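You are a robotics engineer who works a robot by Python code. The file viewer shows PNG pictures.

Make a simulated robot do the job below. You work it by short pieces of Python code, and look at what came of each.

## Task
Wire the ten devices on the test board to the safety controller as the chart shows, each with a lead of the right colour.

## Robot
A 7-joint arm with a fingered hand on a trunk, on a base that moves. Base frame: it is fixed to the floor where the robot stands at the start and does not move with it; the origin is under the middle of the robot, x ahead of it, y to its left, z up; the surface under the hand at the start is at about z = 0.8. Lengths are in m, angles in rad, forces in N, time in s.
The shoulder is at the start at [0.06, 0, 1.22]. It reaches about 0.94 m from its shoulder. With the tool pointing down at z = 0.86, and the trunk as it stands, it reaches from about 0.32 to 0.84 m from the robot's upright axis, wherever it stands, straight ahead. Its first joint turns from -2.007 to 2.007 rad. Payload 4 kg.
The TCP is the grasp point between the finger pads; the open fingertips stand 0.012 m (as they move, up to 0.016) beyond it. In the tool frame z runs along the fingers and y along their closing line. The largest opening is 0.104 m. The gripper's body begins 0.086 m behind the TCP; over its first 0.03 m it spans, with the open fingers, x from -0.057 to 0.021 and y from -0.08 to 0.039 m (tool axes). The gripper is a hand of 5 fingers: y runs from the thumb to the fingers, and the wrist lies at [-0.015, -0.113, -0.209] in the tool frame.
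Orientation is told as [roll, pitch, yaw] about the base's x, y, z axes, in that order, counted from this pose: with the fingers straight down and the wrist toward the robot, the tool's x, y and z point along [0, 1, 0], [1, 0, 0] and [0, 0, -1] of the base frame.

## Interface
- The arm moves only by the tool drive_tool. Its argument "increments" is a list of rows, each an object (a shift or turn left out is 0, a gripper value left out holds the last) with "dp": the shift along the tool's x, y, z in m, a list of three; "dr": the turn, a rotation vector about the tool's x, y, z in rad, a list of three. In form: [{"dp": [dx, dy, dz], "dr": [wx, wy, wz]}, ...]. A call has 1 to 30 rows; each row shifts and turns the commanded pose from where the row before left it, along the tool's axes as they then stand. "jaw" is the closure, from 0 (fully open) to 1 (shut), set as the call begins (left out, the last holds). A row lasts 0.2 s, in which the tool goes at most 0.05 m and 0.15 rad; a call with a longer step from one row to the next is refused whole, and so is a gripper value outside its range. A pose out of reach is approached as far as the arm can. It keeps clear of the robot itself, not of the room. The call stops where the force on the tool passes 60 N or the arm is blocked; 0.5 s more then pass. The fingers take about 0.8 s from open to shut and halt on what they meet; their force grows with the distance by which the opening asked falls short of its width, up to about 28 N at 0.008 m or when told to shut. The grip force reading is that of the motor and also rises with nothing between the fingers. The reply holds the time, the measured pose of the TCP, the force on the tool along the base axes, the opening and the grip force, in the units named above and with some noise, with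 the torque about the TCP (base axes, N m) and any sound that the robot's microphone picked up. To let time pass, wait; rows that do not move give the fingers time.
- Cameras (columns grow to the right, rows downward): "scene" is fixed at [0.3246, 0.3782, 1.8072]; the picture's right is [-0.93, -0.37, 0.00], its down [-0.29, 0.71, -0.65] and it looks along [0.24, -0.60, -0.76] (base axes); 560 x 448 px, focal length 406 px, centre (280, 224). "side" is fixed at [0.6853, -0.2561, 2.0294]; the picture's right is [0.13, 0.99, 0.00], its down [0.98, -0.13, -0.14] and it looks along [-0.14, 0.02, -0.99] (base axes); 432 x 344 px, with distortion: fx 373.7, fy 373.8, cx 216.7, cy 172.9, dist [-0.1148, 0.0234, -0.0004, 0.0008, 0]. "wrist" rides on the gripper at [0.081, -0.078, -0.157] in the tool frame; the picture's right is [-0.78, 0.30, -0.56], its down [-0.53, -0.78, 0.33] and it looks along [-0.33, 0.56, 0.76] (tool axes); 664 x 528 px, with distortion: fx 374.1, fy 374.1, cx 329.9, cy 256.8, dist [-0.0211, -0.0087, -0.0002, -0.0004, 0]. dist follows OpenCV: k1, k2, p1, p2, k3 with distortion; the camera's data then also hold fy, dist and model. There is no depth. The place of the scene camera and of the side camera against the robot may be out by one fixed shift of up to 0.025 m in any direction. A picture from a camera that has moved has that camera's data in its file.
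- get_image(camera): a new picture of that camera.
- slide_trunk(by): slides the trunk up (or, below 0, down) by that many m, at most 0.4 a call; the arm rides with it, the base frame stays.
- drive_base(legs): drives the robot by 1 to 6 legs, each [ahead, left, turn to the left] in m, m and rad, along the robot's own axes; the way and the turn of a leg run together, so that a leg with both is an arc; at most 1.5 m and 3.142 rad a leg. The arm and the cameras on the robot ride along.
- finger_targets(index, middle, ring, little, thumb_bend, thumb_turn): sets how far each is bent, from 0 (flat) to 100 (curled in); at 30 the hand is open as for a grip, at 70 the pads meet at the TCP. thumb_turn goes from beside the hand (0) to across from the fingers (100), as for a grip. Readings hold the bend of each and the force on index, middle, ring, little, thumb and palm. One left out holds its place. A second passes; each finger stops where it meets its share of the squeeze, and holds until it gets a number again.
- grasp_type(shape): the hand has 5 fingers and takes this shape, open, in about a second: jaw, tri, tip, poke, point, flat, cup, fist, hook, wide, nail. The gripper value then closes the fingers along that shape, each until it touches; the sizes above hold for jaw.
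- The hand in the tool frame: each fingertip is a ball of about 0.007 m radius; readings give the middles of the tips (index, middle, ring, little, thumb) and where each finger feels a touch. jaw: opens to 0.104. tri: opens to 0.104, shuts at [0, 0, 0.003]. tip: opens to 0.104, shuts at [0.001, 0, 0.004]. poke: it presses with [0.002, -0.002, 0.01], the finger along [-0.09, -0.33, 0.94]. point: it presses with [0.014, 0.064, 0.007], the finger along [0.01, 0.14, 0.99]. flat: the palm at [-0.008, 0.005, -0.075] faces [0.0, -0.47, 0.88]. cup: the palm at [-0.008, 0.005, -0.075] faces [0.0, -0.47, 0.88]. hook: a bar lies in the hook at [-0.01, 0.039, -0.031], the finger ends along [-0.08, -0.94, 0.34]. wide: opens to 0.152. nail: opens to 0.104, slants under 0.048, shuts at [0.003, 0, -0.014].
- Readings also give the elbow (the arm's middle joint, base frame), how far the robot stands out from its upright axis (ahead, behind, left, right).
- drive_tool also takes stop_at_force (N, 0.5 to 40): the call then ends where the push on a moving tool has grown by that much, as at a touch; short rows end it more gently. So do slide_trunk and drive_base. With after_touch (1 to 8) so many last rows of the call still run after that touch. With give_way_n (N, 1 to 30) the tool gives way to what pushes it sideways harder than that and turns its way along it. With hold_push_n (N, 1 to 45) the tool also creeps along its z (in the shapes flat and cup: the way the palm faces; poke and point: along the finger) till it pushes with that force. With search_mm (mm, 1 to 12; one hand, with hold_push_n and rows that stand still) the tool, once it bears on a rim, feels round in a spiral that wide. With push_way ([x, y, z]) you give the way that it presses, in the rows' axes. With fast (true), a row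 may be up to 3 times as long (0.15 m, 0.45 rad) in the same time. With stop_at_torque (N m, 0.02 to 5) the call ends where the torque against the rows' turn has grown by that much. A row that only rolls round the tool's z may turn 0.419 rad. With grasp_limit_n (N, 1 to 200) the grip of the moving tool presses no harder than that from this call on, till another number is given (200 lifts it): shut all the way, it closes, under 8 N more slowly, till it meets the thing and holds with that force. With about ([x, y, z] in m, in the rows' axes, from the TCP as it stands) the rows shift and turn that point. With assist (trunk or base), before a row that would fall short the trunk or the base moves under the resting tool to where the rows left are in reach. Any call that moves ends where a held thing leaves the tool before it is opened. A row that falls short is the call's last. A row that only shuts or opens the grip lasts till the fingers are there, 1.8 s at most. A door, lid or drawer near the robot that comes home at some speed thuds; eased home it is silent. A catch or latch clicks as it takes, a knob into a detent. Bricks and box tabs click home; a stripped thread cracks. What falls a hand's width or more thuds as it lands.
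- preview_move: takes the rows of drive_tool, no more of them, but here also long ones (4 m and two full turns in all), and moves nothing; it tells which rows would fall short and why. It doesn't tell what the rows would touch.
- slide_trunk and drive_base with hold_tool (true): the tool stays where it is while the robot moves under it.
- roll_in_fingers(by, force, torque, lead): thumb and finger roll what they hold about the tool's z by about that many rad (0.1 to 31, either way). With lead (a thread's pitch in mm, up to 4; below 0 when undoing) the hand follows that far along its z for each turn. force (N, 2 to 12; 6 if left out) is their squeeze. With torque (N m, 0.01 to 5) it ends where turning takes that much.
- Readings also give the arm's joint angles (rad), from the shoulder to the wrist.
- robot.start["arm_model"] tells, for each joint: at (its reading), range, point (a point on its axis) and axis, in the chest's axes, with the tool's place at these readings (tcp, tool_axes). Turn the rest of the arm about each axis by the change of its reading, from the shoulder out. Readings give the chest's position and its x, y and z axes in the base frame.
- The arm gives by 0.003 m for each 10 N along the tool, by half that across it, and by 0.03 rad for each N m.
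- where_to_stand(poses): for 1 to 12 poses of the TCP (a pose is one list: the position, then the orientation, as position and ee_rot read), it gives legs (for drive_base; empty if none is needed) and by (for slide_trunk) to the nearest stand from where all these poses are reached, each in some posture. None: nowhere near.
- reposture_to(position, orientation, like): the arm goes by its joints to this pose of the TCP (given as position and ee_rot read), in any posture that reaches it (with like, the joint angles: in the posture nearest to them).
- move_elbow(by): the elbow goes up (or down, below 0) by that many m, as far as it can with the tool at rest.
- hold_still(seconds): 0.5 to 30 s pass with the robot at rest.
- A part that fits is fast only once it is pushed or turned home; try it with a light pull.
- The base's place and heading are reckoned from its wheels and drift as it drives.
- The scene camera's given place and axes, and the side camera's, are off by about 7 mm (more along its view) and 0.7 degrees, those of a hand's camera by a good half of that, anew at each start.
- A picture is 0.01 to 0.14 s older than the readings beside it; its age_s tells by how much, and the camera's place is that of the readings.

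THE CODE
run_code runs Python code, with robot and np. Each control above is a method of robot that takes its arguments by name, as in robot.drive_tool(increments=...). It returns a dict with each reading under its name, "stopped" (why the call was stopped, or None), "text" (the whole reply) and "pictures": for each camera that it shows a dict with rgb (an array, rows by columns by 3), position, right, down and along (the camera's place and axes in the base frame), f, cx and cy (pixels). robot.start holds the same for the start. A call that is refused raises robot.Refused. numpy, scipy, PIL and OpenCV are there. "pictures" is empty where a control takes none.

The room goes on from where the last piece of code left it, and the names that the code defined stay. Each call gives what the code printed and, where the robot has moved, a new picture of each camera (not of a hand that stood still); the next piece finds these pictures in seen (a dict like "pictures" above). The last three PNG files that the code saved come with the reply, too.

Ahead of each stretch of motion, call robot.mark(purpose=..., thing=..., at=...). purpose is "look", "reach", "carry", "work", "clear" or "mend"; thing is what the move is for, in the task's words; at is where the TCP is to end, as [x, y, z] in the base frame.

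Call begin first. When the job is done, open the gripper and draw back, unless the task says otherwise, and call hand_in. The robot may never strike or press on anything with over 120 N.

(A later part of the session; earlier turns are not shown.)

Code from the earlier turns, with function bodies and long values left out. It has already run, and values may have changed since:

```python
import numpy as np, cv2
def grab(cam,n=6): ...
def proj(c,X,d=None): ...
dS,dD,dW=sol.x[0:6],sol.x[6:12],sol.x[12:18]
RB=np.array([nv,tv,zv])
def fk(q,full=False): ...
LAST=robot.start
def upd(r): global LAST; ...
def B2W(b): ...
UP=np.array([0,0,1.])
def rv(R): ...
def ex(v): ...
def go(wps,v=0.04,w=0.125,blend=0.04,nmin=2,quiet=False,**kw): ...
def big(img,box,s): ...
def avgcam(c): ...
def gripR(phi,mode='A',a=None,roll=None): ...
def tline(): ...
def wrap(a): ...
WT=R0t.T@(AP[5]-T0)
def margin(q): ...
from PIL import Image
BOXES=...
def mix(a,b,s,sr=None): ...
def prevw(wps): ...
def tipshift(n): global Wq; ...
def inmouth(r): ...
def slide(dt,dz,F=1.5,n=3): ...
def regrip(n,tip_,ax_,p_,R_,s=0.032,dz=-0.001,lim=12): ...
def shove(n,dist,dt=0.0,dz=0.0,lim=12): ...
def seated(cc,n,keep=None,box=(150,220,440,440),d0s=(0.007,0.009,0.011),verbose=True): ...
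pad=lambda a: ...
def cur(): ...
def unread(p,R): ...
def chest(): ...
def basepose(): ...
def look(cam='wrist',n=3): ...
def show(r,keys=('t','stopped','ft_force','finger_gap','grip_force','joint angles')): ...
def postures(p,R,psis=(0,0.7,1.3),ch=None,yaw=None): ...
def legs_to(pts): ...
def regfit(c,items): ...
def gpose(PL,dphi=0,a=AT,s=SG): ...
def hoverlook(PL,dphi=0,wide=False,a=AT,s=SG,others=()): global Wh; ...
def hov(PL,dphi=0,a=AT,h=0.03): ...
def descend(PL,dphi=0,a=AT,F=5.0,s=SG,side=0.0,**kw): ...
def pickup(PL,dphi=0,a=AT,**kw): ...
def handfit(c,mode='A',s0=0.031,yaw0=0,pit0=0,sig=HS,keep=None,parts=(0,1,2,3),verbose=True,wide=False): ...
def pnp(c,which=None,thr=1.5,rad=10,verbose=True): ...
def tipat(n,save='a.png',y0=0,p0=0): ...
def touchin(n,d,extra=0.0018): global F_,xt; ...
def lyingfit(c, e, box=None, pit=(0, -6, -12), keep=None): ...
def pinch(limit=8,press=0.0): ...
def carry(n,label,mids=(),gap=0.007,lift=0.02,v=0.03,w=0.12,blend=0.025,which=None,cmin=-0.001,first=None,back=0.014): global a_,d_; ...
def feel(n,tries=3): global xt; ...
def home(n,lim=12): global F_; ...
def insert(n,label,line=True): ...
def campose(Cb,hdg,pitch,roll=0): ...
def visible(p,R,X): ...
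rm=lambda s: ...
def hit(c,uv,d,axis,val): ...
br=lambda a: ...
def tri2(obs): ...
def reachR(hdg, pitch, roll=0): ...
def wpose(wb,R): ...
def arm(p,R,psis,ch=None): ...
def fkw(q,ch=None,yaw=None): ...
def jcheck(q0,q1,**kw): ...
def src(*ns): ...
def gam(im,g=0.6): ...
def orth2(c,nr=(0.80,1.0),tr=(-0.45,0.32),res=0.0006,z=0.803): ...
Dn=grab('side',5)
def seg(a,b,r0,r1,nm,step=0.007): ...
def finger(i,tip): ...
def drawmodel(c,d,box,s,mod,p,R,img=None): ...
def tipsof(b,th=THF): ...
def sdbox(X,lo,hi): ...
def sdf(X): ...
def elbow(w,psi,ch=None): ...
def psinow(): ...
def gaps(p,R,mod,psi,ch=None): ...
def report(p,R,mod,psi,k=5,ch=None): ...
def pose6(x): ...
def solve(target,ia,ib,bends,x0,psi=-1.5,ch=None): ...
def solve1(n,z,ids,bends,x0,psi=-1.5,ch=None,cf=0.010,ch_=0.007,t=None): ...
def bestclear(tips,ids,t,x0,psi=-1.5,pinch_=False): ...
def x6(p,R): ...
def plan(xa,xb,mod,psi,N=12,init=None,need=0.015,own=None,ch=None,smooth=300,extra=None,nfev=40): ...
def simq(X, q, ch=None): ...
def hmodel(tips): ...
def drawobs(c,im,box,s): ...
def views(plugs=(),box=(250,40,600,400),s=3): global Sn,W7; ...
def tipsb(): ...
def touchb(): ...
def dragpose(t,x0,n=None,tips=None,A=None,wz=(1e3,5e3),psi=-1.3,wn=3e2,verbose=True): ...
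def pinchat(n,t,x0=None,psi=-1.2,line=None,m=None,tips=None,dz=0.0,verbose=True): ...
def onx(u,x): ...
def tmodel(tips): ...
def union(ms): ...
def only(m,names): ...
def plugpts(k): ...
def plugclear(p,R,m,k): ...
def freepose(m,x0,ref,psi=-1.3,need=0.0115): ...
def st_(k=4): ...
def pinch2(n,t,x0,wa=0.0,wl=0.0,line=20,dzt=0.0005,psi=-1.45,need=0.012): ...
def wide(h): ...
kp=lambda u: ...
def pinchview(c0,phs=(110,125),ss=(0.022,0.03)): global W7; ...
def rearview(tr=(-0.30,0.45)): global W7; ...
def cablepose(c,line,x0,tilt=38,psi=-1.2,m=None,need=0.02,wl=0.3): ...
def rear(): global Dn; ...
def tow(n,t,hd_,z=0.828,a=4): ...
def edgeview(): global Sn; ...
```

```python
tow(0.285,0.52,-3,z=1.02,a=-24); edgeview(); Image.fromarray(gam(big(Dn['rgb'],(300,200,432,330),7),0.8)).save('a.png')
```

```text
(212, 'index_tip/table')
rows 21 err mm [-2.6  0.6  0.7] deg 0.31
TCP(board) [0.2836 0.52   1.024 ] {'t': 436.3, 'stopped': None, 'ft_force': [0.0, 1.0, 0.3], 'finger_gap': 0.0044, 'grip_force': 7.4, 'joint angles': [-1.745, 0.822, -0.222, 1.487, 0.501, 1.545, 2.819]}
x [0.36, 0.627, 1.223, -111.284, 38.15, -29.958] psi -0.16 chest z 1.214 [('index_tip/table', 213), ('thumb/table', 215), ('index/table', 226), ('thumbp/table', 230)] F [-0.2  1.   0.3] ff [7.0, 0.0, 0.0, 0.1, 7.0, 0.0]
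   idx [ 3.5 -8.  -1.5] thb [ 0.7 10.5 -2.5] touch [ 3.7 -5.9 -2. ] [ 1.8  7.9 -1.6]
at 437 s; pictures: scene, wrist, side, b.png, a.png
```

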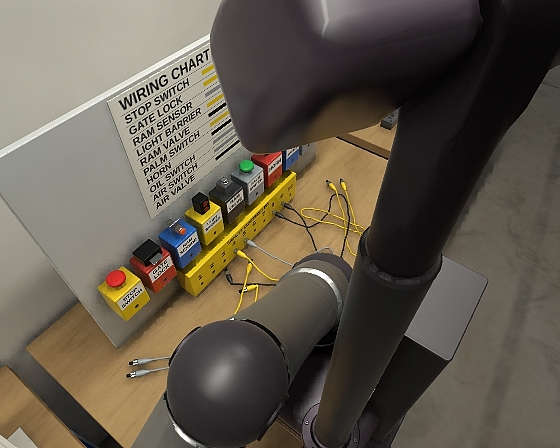

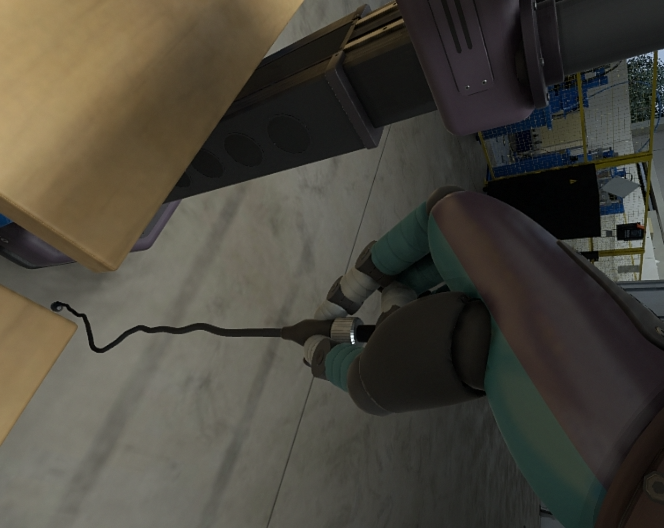

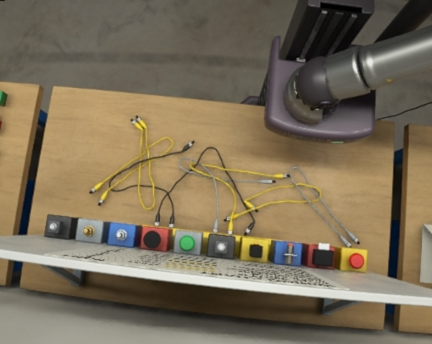

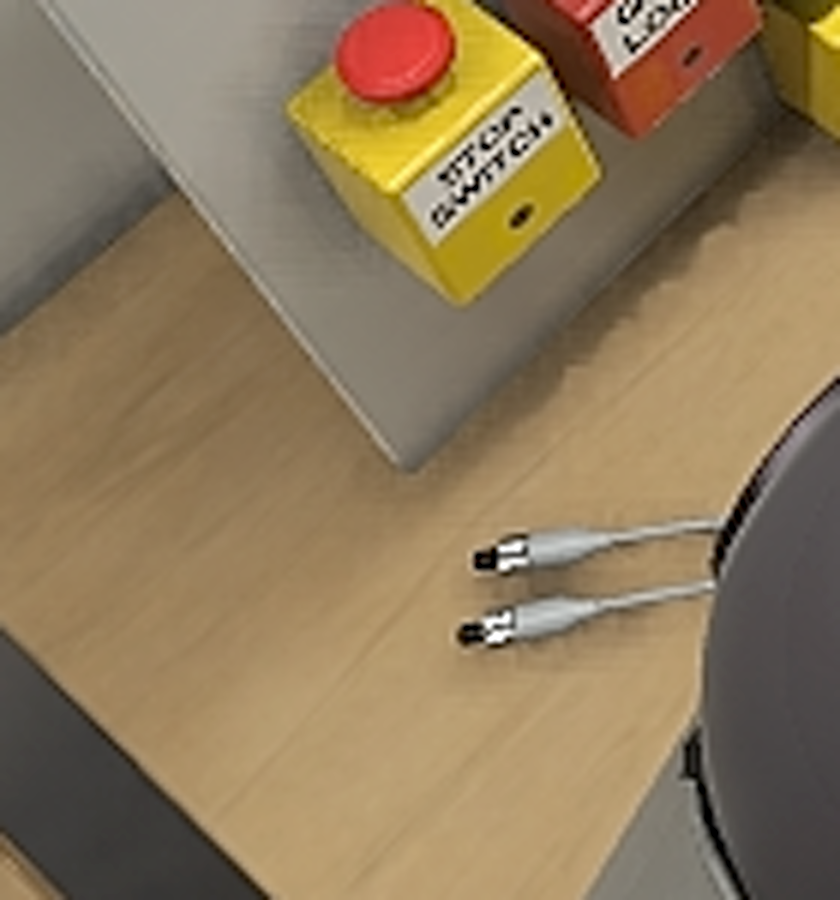

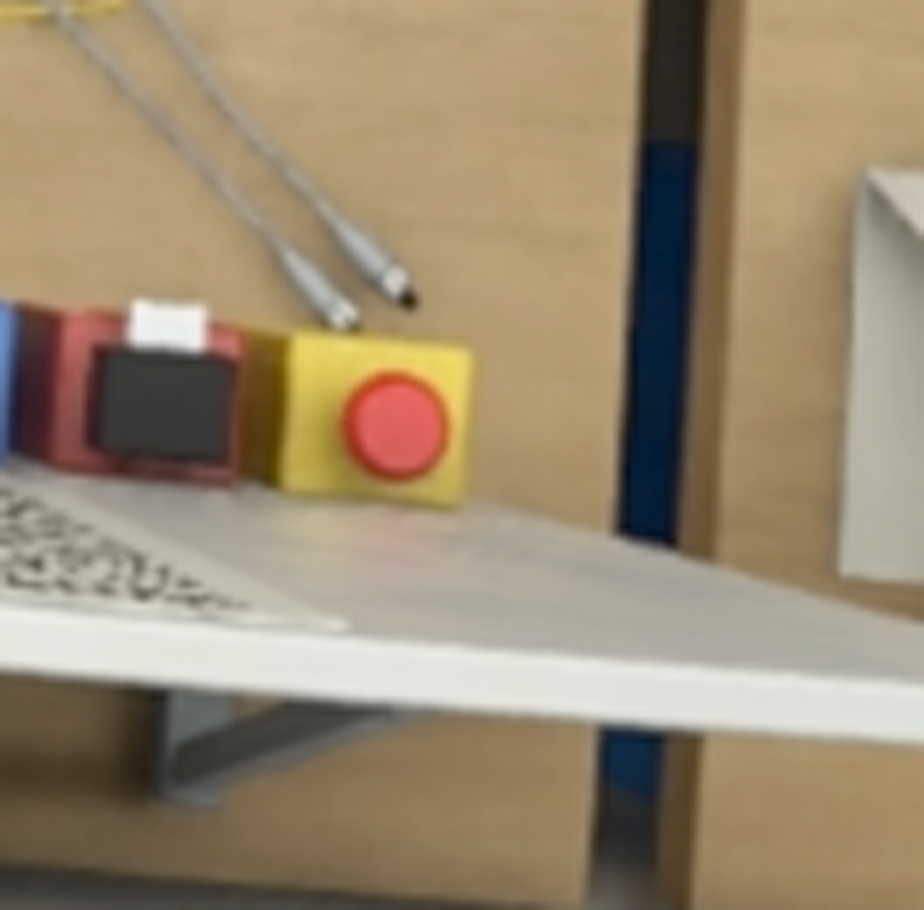

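```python
print(LAST['text'])
W7=avgcam(look(n=4)[0]); Image.fromarray(gam(big(W7['rgb'],(240,260,420,400),5))).save('a.png'); Image.fromarray(gam(big(W7['rgb'],(0,230,330,400),3))).save('b.png')
p,R=cur()
for z in (0.9,0.7,0.5,0.4): print(z,proj(W7,np.r_[p[:2],z],dW).round())
Dn=grab('side',5); Image.fromarray(gam(big(Dn['rgb'],(330,80,432,160),8))).save('c.png')
```

```text
t: 436.3
position: [0.4024, 0.4332, 1.024]
ee_rot: [-0.415, 0.015, -1.867]
ft_force: [0.0, 1.0, 0.3]
moment: [0.0, 0.03, -0.04]
finger_gap: 0.0044
grip_force: 7.4
shape: tip
bend: [69.0, 100.0, 100.0, 100.0, 68.0, 100.0]
finger forces: [7.0, 0.0, 0.0, 0.1, 7.0, 0.0]
fingertips: [[0.0021, 0.008, 0.0032], [-0.0089, -0.0019, -0.0575], [-0.0249, -0.004, -0.065], [-0.0361, -0.0059, -0.0712], [-0.0008, -0.0105, 0.0025]]
touch: [[0.002, 0.0059, 0.0037], -, -, -, [0.0006, -0.0079, 0.0023]]
joint angles: [-1.745, 0.822, -0.222, 1.487, 0.501, 1.545, 2.819]
elbow: [0.4078, 0.2693, 1.4534]
joints allow a turn about the tool's z of: [0.349, -0.349]
trunk travel left (down, up): [-0.795, 0.195]
robot x, y, heading: [0.3341, 0.0287, -0.249]
stands out: [0.276, 0.276, 0.581, 0.276]
chest position: [0.3333, 0.0297, 1.2145]
chest axes: [[0.9704, -0.2417, 0.0003], [0.2417, 0.9703, -0.0025], [0.0004, 0.0025, 1.0]]
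stops so far: 1
0.9 [181. 325.]
0.7 [ 64. 319.]
0.5 [  4. 315.]
0.4 [-16. 314.]
at 441 s; pictures: a.png, b.png, c.png
```

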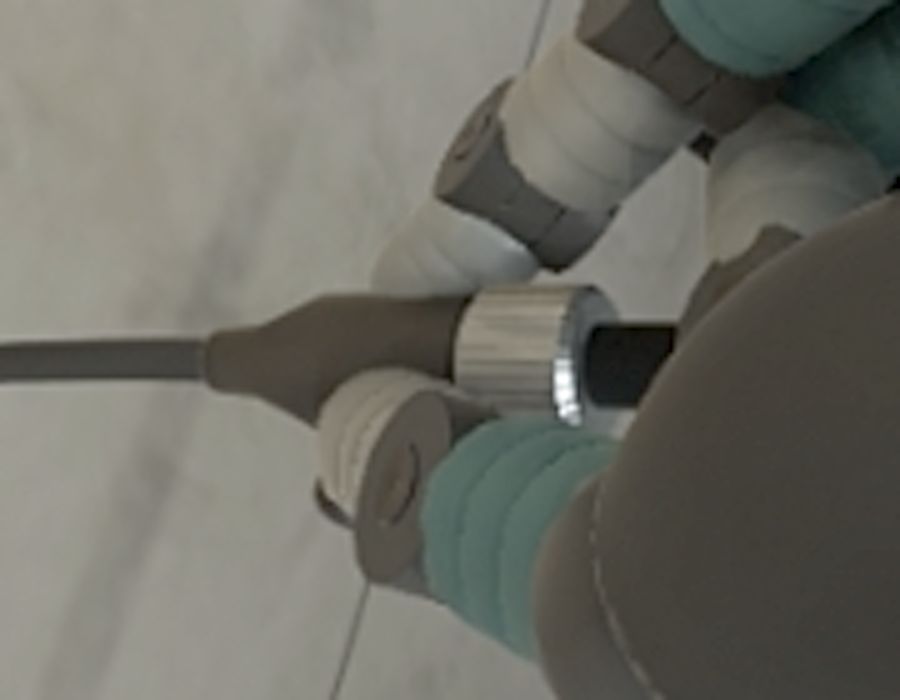

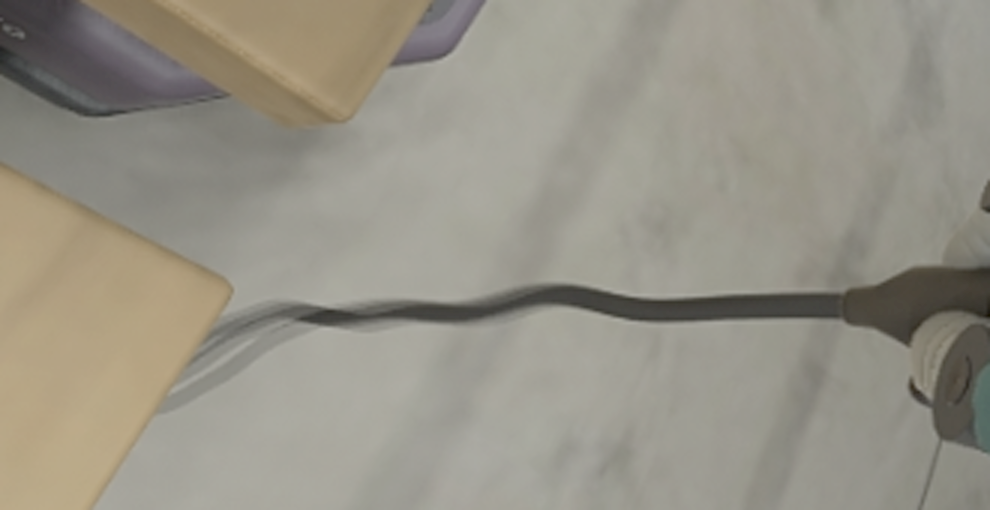

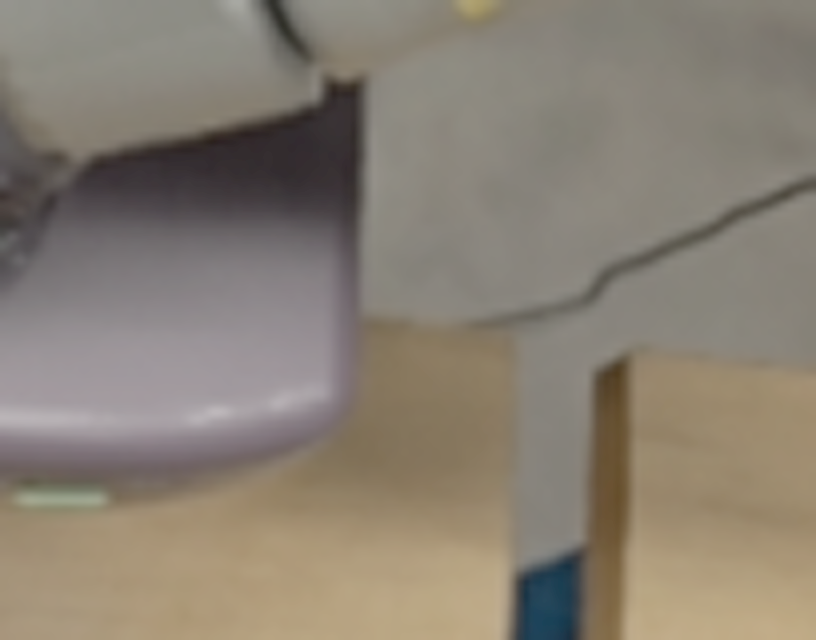

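```python
import inspect
for c in ['scene','side','wrist']:
    r=robot.get_image(camera=c); im=r['pictures'][c]['rgb']
    Image.fromarray(im).resize((im.shape[1]*2,im.shape[0]*2),Image.LANCZOS).save(c+'.png')
print(r['text'])
```

```text
taken
at 446 s; pictures: scene.png, side.png, wrist.png
```

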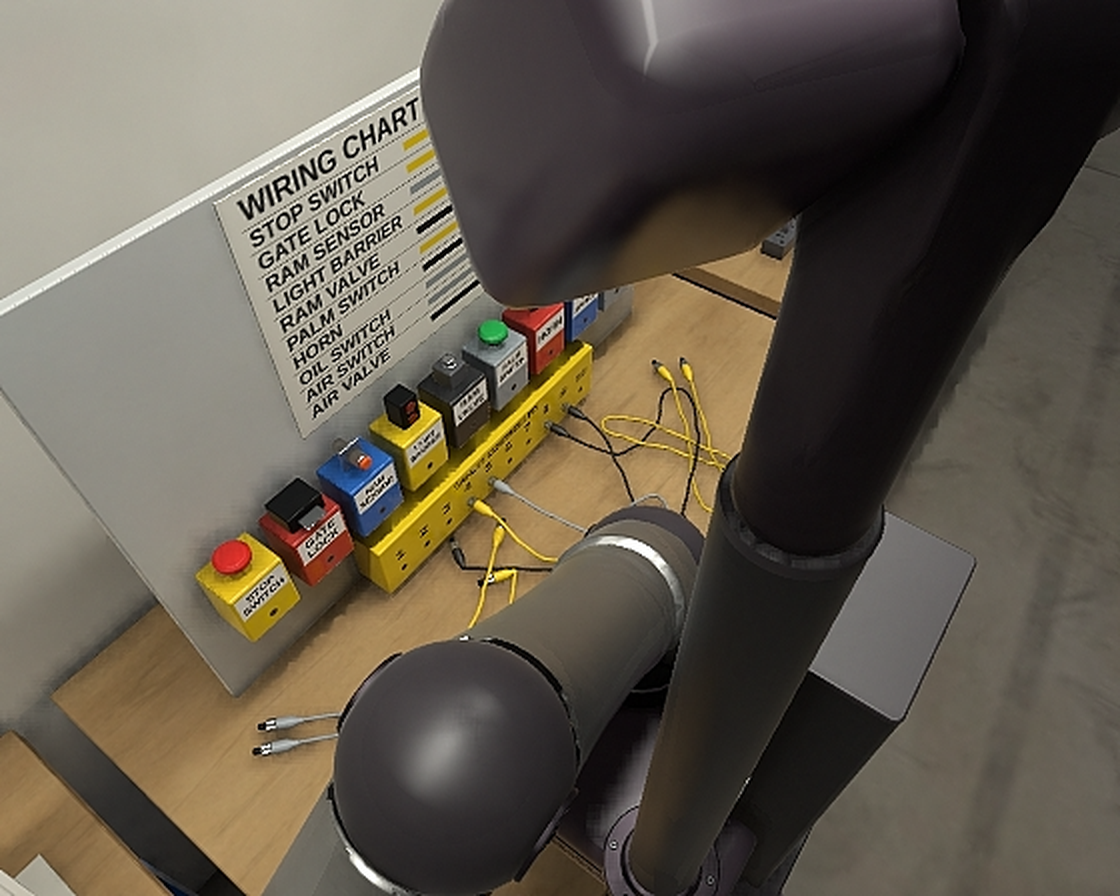

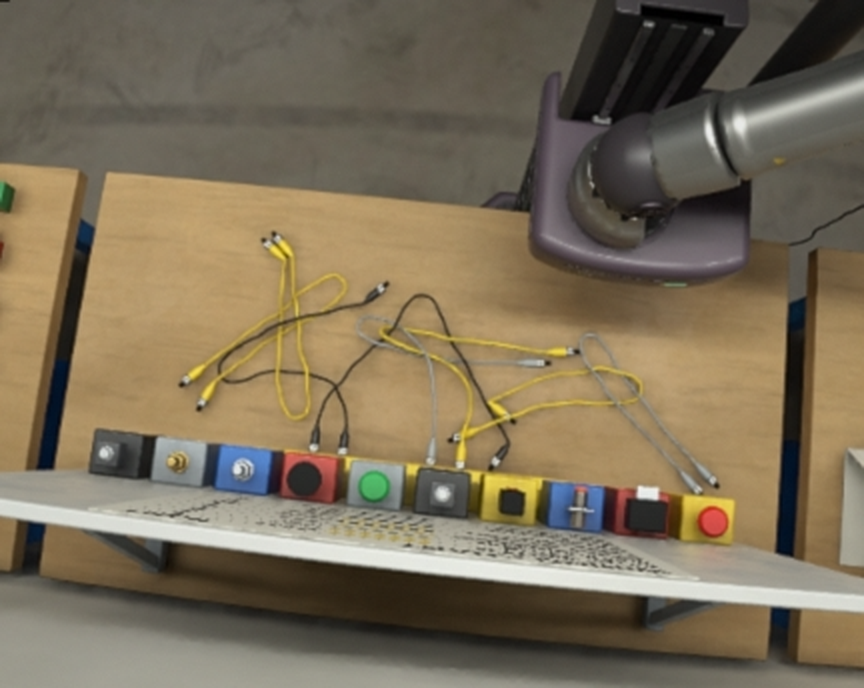

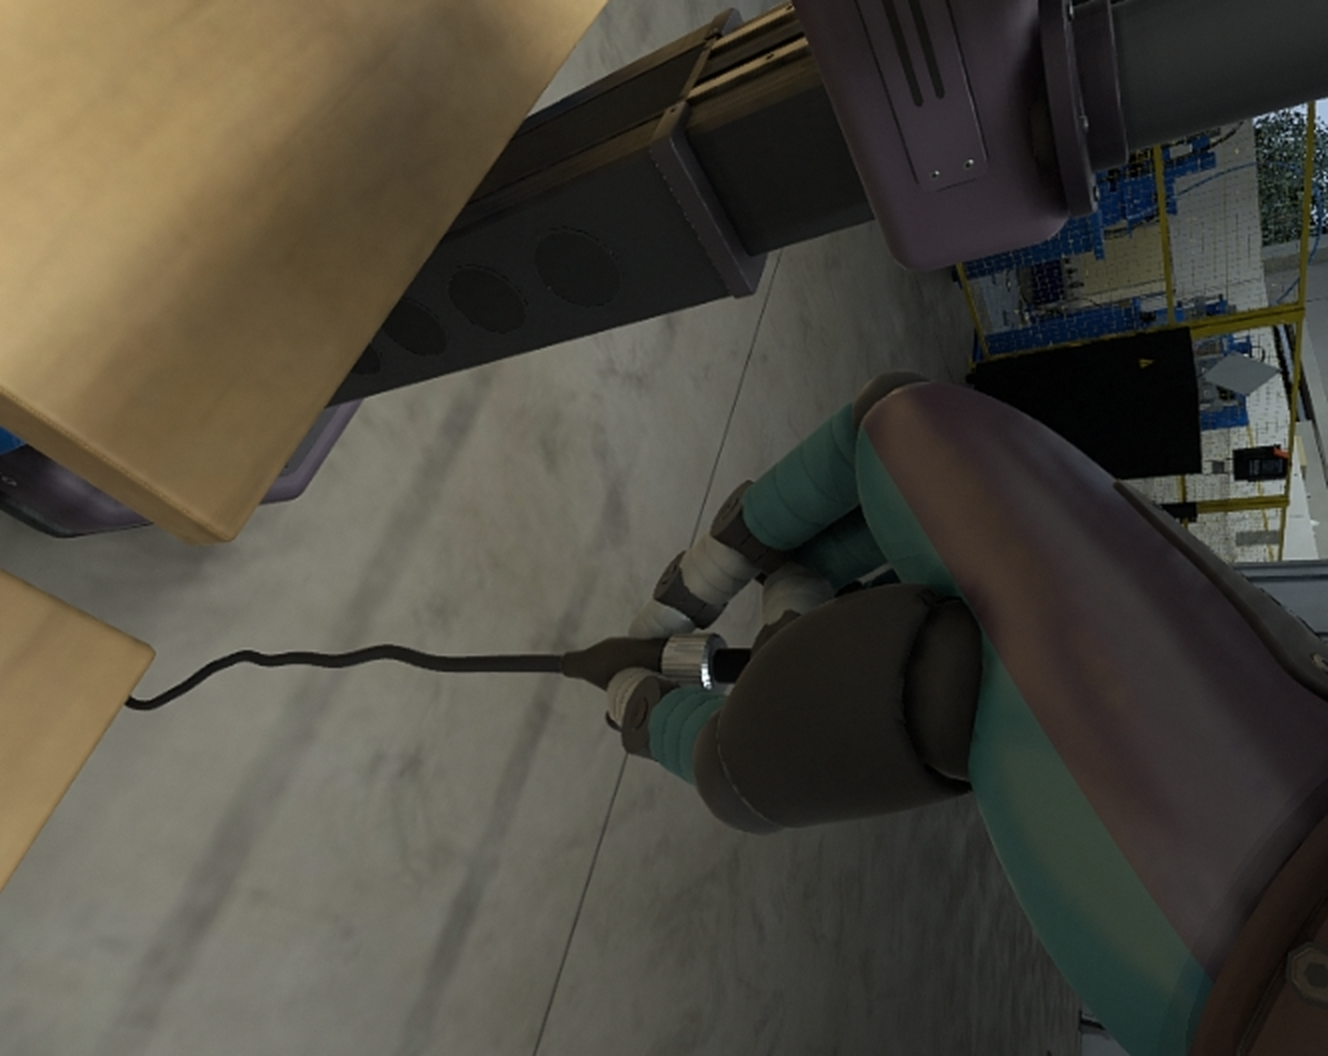

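```python
print(RB@np.array([0.3246,0.3782,1.8072])); print({k:LAST[k] for k in LAST if k not in ('pictures','text')})
print(BOXES); print([ (j['range']) for j in robot.start['arm_model']['joints']] if 'joints' in robot.start['arm_model'] else robot.start['arm_model'])
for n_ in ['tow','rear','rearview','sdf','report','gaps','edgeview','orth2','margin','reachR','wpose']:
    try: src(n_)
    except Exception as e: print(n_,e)
```

```text
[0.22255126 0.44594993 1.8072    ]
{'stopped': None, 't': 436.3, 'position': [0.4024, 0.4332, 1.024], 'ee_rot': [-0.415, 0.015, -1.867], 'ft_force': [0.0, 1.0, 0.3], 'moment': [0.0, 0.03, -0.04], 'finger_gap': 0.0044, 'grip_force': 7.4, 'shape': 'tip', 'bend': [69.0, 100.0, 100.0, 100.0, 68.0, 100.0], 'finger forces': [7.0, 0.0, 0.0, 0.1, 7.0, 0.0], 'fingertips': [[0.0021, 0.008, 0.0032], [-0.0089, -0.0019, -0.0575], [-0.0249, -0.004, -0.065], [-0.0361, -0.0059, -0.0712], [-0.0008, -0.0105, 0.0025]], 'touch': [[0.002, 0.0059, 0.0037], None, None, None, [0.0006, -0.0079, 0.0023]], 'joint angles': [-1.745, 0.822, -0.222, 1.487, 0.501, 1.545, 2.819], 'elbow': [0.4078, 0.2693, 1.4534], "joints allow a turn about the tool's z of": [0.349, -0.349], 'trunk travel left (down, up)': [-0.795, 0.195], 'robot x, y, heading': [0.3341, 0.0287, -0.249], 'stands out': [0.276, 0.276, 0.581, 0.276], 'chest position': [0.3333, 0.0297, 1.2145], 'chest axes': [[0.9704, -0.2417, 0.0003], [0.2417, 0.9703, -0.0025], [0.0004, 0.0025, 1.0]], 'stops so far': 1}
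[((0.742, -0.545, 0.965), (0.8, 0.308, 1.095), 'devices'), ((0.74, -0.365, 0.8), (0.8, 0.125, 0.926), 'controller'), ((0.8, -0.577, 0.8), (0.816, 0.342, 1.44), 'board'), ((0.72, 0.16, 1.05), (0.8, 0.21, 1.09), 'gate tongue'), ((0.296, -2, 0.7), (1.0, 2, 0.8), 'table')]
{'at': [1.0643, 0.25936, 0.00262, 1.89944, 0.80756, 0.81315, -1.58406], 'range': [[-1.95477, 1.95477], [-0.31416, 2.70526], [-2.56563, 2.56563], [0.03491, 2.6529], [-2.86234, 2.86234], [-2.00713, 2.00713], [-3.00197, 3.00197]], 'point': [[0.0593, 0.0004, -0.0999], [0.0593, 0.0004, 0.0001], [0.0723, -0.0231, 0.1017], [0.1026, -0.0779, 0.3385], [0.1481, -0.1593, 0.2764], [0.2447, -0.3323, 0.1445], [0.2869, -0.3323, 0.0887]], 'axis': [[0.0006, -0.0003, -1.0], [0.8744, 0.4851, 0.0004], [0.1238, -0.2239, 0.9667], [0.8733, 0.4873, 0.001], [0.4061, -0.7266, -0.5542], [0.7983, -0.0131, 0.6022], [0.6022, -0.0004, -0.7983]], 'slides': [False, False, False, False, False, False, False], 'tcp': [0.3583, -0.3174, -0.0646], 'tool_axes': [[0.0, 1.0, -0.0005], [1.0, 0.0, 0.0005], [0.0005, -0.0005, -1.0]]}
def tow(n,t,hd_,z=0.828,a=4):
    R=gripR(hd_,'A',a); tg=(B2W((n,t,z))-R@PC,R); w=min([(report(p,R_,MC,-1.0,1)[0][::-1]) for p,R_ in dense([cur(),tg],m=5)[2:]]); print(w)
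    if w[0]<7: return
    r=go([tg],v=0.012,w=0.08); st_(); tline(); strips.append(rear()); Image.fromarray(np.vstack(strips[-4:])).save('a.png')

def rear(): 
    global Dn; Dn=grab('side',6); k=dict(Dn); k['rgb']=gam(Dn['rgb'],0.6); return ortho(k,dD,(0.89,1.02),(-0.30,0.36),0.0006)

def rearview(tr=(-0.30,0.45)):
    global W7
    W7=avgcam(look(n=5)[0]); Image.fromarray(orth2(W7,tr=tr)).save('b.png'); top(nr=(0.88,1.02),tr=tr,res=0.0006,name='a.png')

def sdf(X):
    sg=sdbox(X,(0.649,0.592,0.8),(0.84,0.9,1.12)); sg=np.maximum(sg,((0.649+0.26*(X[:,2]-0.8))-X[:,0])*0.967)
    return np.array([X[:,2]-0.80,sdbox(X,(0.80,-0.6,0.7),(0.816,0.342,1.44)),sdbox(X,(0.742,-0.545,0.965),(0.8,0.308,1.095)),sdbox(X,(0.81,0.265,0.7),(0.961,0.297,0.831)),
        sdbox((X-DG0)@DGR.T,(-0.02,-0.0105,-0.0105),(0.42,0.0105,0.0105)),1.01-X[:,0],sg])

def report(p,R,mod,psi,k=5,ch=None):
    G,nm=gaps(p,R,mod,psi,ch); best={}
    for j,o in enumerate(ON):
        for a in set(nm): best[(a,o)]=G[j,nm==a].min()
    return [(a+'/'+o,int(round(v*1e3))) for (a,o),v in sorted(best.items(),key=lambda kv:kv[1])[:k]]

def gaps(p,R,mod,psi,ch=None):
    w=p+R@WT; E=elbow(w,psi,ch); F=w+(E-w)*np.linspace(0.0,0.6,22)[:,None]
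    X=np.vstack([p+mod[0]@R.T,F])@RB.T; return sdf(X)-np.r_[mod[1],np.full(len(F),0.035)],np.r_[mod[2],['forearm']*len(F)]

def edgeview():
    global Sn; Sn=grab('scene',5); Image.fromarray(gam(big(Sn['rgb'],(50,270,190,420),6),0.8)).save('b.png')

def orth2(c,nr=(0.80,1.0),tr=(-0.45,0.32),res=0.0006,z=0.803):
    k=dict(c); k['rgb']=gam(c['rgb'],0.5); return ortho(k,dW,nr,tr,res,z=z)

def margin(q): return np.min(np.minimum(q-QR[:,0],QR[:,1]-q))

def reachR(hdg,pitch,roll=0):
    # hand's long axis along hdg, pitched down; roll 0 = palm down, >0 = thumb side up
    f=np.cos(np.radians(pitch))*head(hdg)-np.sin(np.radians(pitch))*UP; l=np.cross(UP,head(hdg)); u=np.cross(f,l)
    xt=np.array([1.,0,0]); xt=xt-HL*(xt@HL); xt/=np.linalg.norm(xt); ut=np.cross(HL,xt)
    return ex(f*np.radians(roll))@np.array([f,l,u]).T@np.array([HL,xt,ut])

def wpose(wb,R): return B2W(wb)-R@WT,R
at 446 s; pictures: none, as the robot has not moved
```

```python
def simw(wps,q,ch,m=4,mod=None):
    out=[]; p0,R0,_=fkw(q,ch)
    for i,(p1,R1) in enumerate(wps):
        mm=9
        for s in np.linspace(0,1,m+1)[1:]:
            p=p0+(p1-p0)*s; R=ex(rv(R1@R0.T)*s)@R0
            for it in range(14):
                pp,RR,pts=fkw(q,ch); _,_,_,axs=fk(q,True); axs=axs@ex(UP*chest()[1]).T
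                J=np.vstack([np.cross(axs,pp-pts).T,axs.T]); e=np.r_[p-pp,rv(R@RR.T)]
                q=q+np.linalg.pinv(J)@e*0.5
            mm=min(mm,margin(q))
        print(i,(RB@p1).round(3),q.round(2),'margin %.2f'%mm,'elbow',(RB@pts[3]).round(2),'wrist',(RB@(p1+R1@WT)).round(2)); p0,R0=p1,R1
    return q
q=np.array(LAST['joint angles']); ch=chest()[0]+UP*0.19
WK=[(B2W((0.265,0.50,1.45)),gripR(-3,'A',-24,-15)),(B2W((0.58,0.44,1.46)),gripR(-3,'A',-20,-10)),(B2W((0.57,0.435,1.40)),gripR(-3,'A',-20,-10)),(B2W((0.39,0.34,1.14)),gripR(-3,'A',-20)),(B2W((0.62,0.37,0.87)),gripR(5,'A',-20)),(B2W((0.66,0.375,0.81)),gripR(5,'A',-20))]
simw(WK,q,ch);
WK=[(B2W((0.265,0.50,1.45)),gripR(-3,'A',-24,15)),(B2W((0.58,0.44,1.46)),gripR(-3,'A',-20,10)),(B2W((0.57,0.435,1.40)),gripR(-3,'A',-20,10)),(B2W((0.39,0.34,1.14)),gripR(-3,'A',-20)),(B2W((0.62,0.37,0.87)),gripR(5,'A',-20)),(B2W((0.66,0.375,0.81)),gripR(5,'A',-20))]
simw(WK,q,ch);
```

```text
0 [0.265 0.5   1.45 ] [-1.75  0.63 -0.21  1.17  0.59  2.24  3.2 ] margin -0.23 elbow [0.34 0.32 1.69] wrist [0.34 0.66 1.61]
1 [0.58 0.44 1.46] [-1.23  0.62 -0.32  1.13 -0.03  2.28  2.41] margin -0.28 elbow [0.44 0.3  1.69] wrist [0.65 0.58 1.64]
2 [0.57  0.435 1.4  ] [-1.25  0.63 -0.31  1.28 -0.    2.12  2.45] margin -0.23 elbow [0.44 0.31 1.69] wrist [0.64 0.58 1.58]
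3 [0.39 0.34 1.14] [-1.47  0.71 -0.15  2.09  0.29  1.07  2.59] margin 0.14 elbow [0.4  0.34 1.67] wrist [0.45 0.45 1.34]
4 [0.62 0.37 0.87] [-1.08  1.61 -0.26  1.19  0.13  1.05  2.26] margin 0.54 elbow [0.54 0.42 1.39] wrist [0.67 0.49 1.07]
5 [0.66  0.375 0.81 ] [-0.99  1.83 -0.28  0.85  0.11  1.16  2.25] margin 0.75 elbow [0.56 0.4  1.32] wrist [0.71 0.49 1.01]
0 [0.265 0.5   1.45 ] [-1.84  0.3  -0.25  1.48  0.44  1.76  3.02] margin -0.02 elbow [0.35 0.21 1.74] wrist [0.34 0.55 1.67]
1 [0.58 0.44 1.46] [-1.32  0.43 -0.5   1.31  0.12  2.01  2.31] margin 0.00 elbow [0.41 0.25 1.72] wrist [0.64 0.51 1.68]
2 [0.57  0.435 1.4  ] [-1.34  0.45 -0.49  1.47  0.13  1.84  2.32] margin 0.04 elbow [0.41 0.26 1.72] wrist [0.63 0.51 1.62]
3 [0.39 0.34 1.14] [-1.59  0.72 -0.29  2.09  0.37  1.1   2.51] margin 0.35 elbow [0.37 0.34 1.67] wrist [0.45 0.45 1.34]
4 [0.62 0.37 0.87] [-1.14  1.63 -0.35  1.19  0.25  1.06  2.19] margin 0.49 elbow [0.52 0.43 1.39] wrist [0.67 0.49 1.07]
5 [0.66  0.375 0.81 ] [-1.04  1.84 -0.37  0.85  0.24  1.17  2.2 ] margin 0.80 elbow [0.55 0.4  1.31] wrist [0.71 0.49 1.01]
at 446 s; pictures: none, as the robot has not moved
```

```python
WK=[(B2W((0.27,0.47,1.40)),gripR(7,'A',-24,12))]
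simw(WK,q,ch)
robot.mark(purpose='carry',thing='black lead for the HORN',at=[float(x) for x in B2W((0.66,0.375,0.81))])
r=upd(robot.slide_trunk(by=0.19)); show(r)
if r['grip_force']>5:
    r=go(WK,v=0.025,w=0.08); tline()
CHW,YW=chest()
```

```text
0 [0.27 0.47 1.4 ] [-1.85  0.32 -0.23  1.61  0.37  1.72  2.84] margin 0.11 elbow [0.34 0.22 1.74] wrist [0.33 0.55 1.62]
TCP(board) [0.2823 0.5204 1.2134] {'t': 448.7, 'stopped': None, 'ft_force': [-0.5, -0.5, -1.3], 'finger_gap': 0.0063, 'grip_force': 7.9, 'joint angles': [-1.745, 0.819, -0.218, 1.491, 0.501, 1.545, 2.822]}
rows 10 err mm [1.7 1.1 1.2] deg 0.4
TCP(board) [0.2717 0.4711 1.4012] {'t': 451.4, 'stopped': None, 'ft_force': [-0.5, 0.1, -0.2], 'finger_gap': 0.0063, 'grip_force': 7.9, 'joint angles': [-1.712, 0.321, -0.068, 1.597, 0.337, 1.716, 2.878]}
   idx [ 3.5 -8.  -1.5] thb [ 1.1  9.9 -1.8] touch [ 3.8 -6.2 -2.2] [ 2.2  8.2 -0.2]
at 451 s; pictures: scene, wrist, side
```

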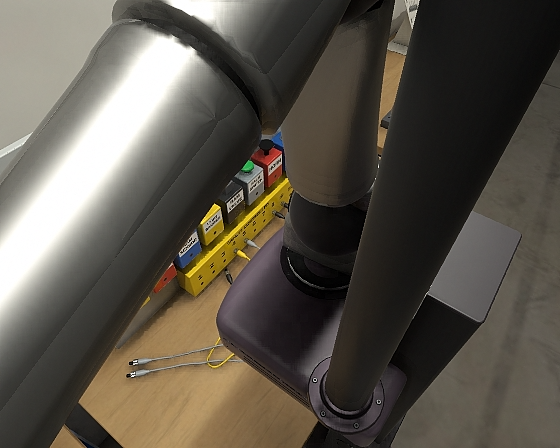

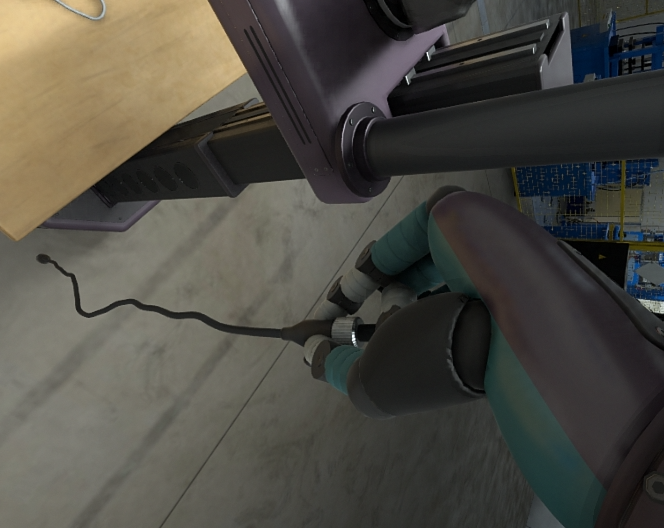

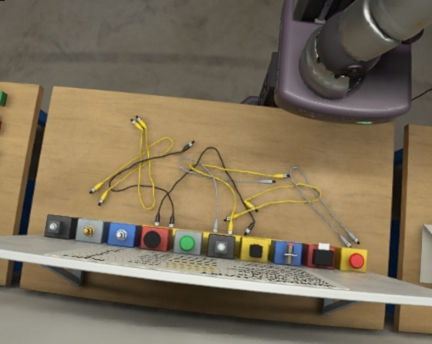

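```python
q=np.array(LAST['joint angles'])
WK=[(B2W((0.30,0.44,1.46)),gripR(7,'A',-22,14)),(B2W((0.54,0.425,1.455)),gripR(7,'A',-14,14)),(B2W((0.56,0.425,1.39)),gripR(7,'A',-14,12))]
simw(WK,q,CHW)
r=go(WK,v=0.022,w=0.08); tline()
```

```text
0 [0.3  0.44 1.46] [-1.69  0.16 -0.09  1.62  0.29  1.82  2.89] margin 0.12 elbow [0.37 0.17 1.75] wrist [0.36 0.51 1.68]
1 [0.54  0.425 1.455] [-1.36  0.24 -0.33  1.52 -0.02  1.84  2.37] margin 0.15 elbow [0.39 0.19 1.75] wrist [0.57 0.49 1.68]
2 [0.56  0.425 1.39 ] [-1.33  0.34 -0.34  1.6  -0.02  1.69  2.33] margin 0.21 elbow [0.4  0.23 1.74] wrist [0.59 0.5  1.62]
rows 19 err mm [-0.1 -1.2  0. ] deg 0.25
TCP(board) [0.5599 0.4238 1.39  ] {'t': 459.6, 'stopped': None, 'ft_force': [0.5, 0.6, 0.0], 'finger_gap': 0.0059, 'grip_force': 8.1, 'joint angles': [-1.328, 0.335, -0.335, 1.604, -0.019, 1.688, 2.337]}
   idx [ 3.5 -8.  -1.5] thb [ 2.2  9.6 -1.1] touch [ 3.8 -6.4 -2. ] [ 2.7  8.3 -2.7]
at 460 s; pictures: scene, wrist, side
```

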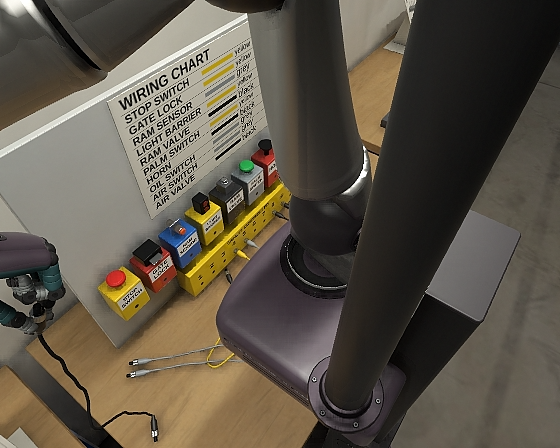

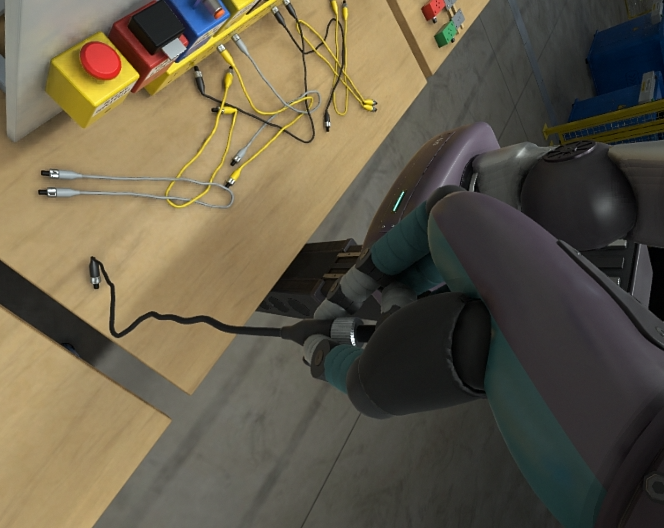

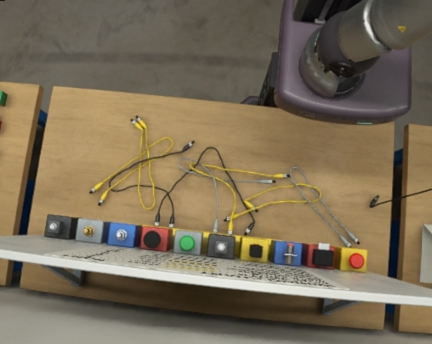

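```python
q=np.array(LAST['joint angles'])
WK=[(B2W((0.41,0.365,1.32)),gripR(7,'A',-14,6)),(B2W((0.40,0.355,1.14)),gripR(7,'A',-14,0)),(B2W((0.47,0.32,0.98)),gripR(15,'A',-16,0))]
simw(WK,q,CHW)
r=go(WK,v=0.025,w=0.08); tline()
```

```text
0 [0.41  0.365 1.32 ] [-1.58  0.22 -0.2   2.    0.06  1.51  2.7 ] margin 0.30 elbow [0.37 0.19 1.75] wrist [0.43 0.46 1.54]
1 [0.4   0.355 1.14 ] [-1.57  0.72 -0.15  2.03  0.14  1.08  2.67] margin 0.31 elbow [0.37 0.34 1.67] wrist [0.42 0.47 1.35]
2 [0.47 0.32 0.98] [-1.41  1.21 -0.17  1.89  0.05  0.74  2.46] margin 0.39 elbow [0.43 0.43 1.53] wrist [0.48 0.44 1.19]
rows 23 err mm [ 0.9 -0.1 -0.2] deg 0.27
TCP(board) [0.4709 0.3199 0.9798] {'t': 468.3, 'stopped': None, 'ft_force': [-0.1, 0.6, -1.1], 'finger_gap': 0.0058, 'grip_force': 7.7, 'joint angles': [-1.417, 1.208, -0.169, 1.89, 0.063, 0.738, 2.459]}
   idx [ 3.5 -8.  -1.5] thb [ 2.6 11.3 -2.3] touch [ 3.5 -6.2 -1.7] [ 2.1  8.7 -1.6]
at 468 s; pictures: scene, wrist, side
```

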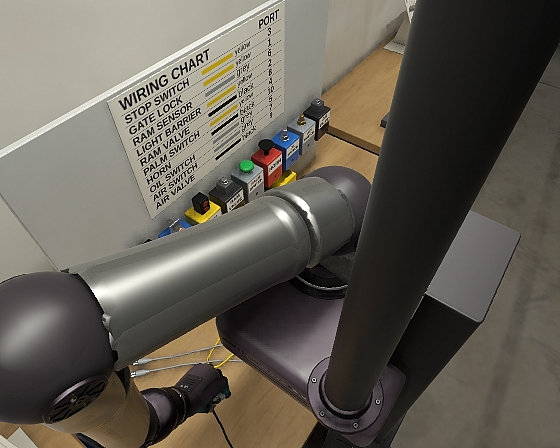

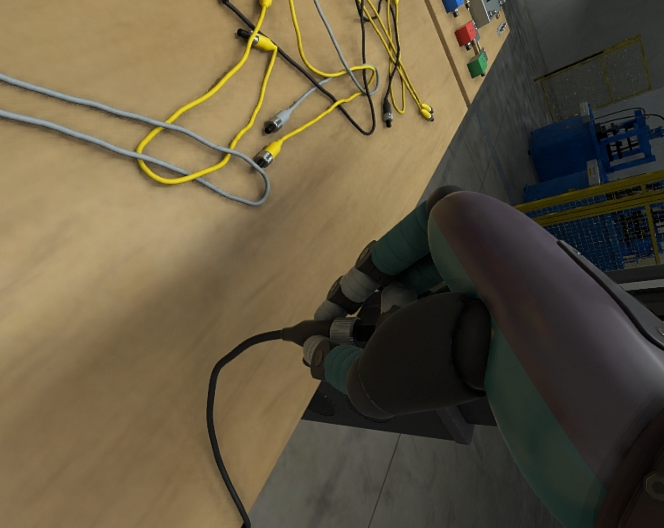

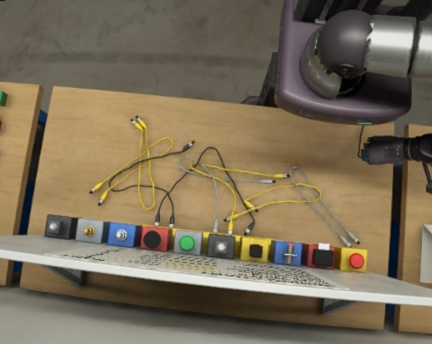

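```python
Dn=grab('side',5); Sn=grab('scene',5)
Image.fromarray(gam(big(Dn['rgb'],(300,90,432,250),6),0.7)).save('a.png')
Image.fromarray(gam(big(Sn['rgb'],(90,330,320,448),5),0.7)).save('b.png')
W7=avgcam(look(n=4)[0])
for uv in [(280,335),(220,365),(208,420),(225,480),(247,525)]:
    print(uv,[ (hit(W7,uv,dW,2,z)).round(3) for z in (0.803,0.85)])
```

```text
(280, 335) [array([0.386, 0.231, 0.803]), array([0.414, 0.26 , 0.85 ])]
(220, 365) [array([0.418, 0.298, 0.803]), array([0.442, 0.318, 0.85 ])]
(208, 420) [array([0.395, 0.337, 0.803]), array([0.422, 0.35 , 0.85 ])]
(225, 480) [array([0.346, 0.361, 0.803]), array([0.381, 0.371, 0.85 ])]
(247, 525) [array([0.3  , 0.376, 0.803]), array([0.342, 0.383, 0.85 ])]
at 473 s; pictures: a.png, b.png
```

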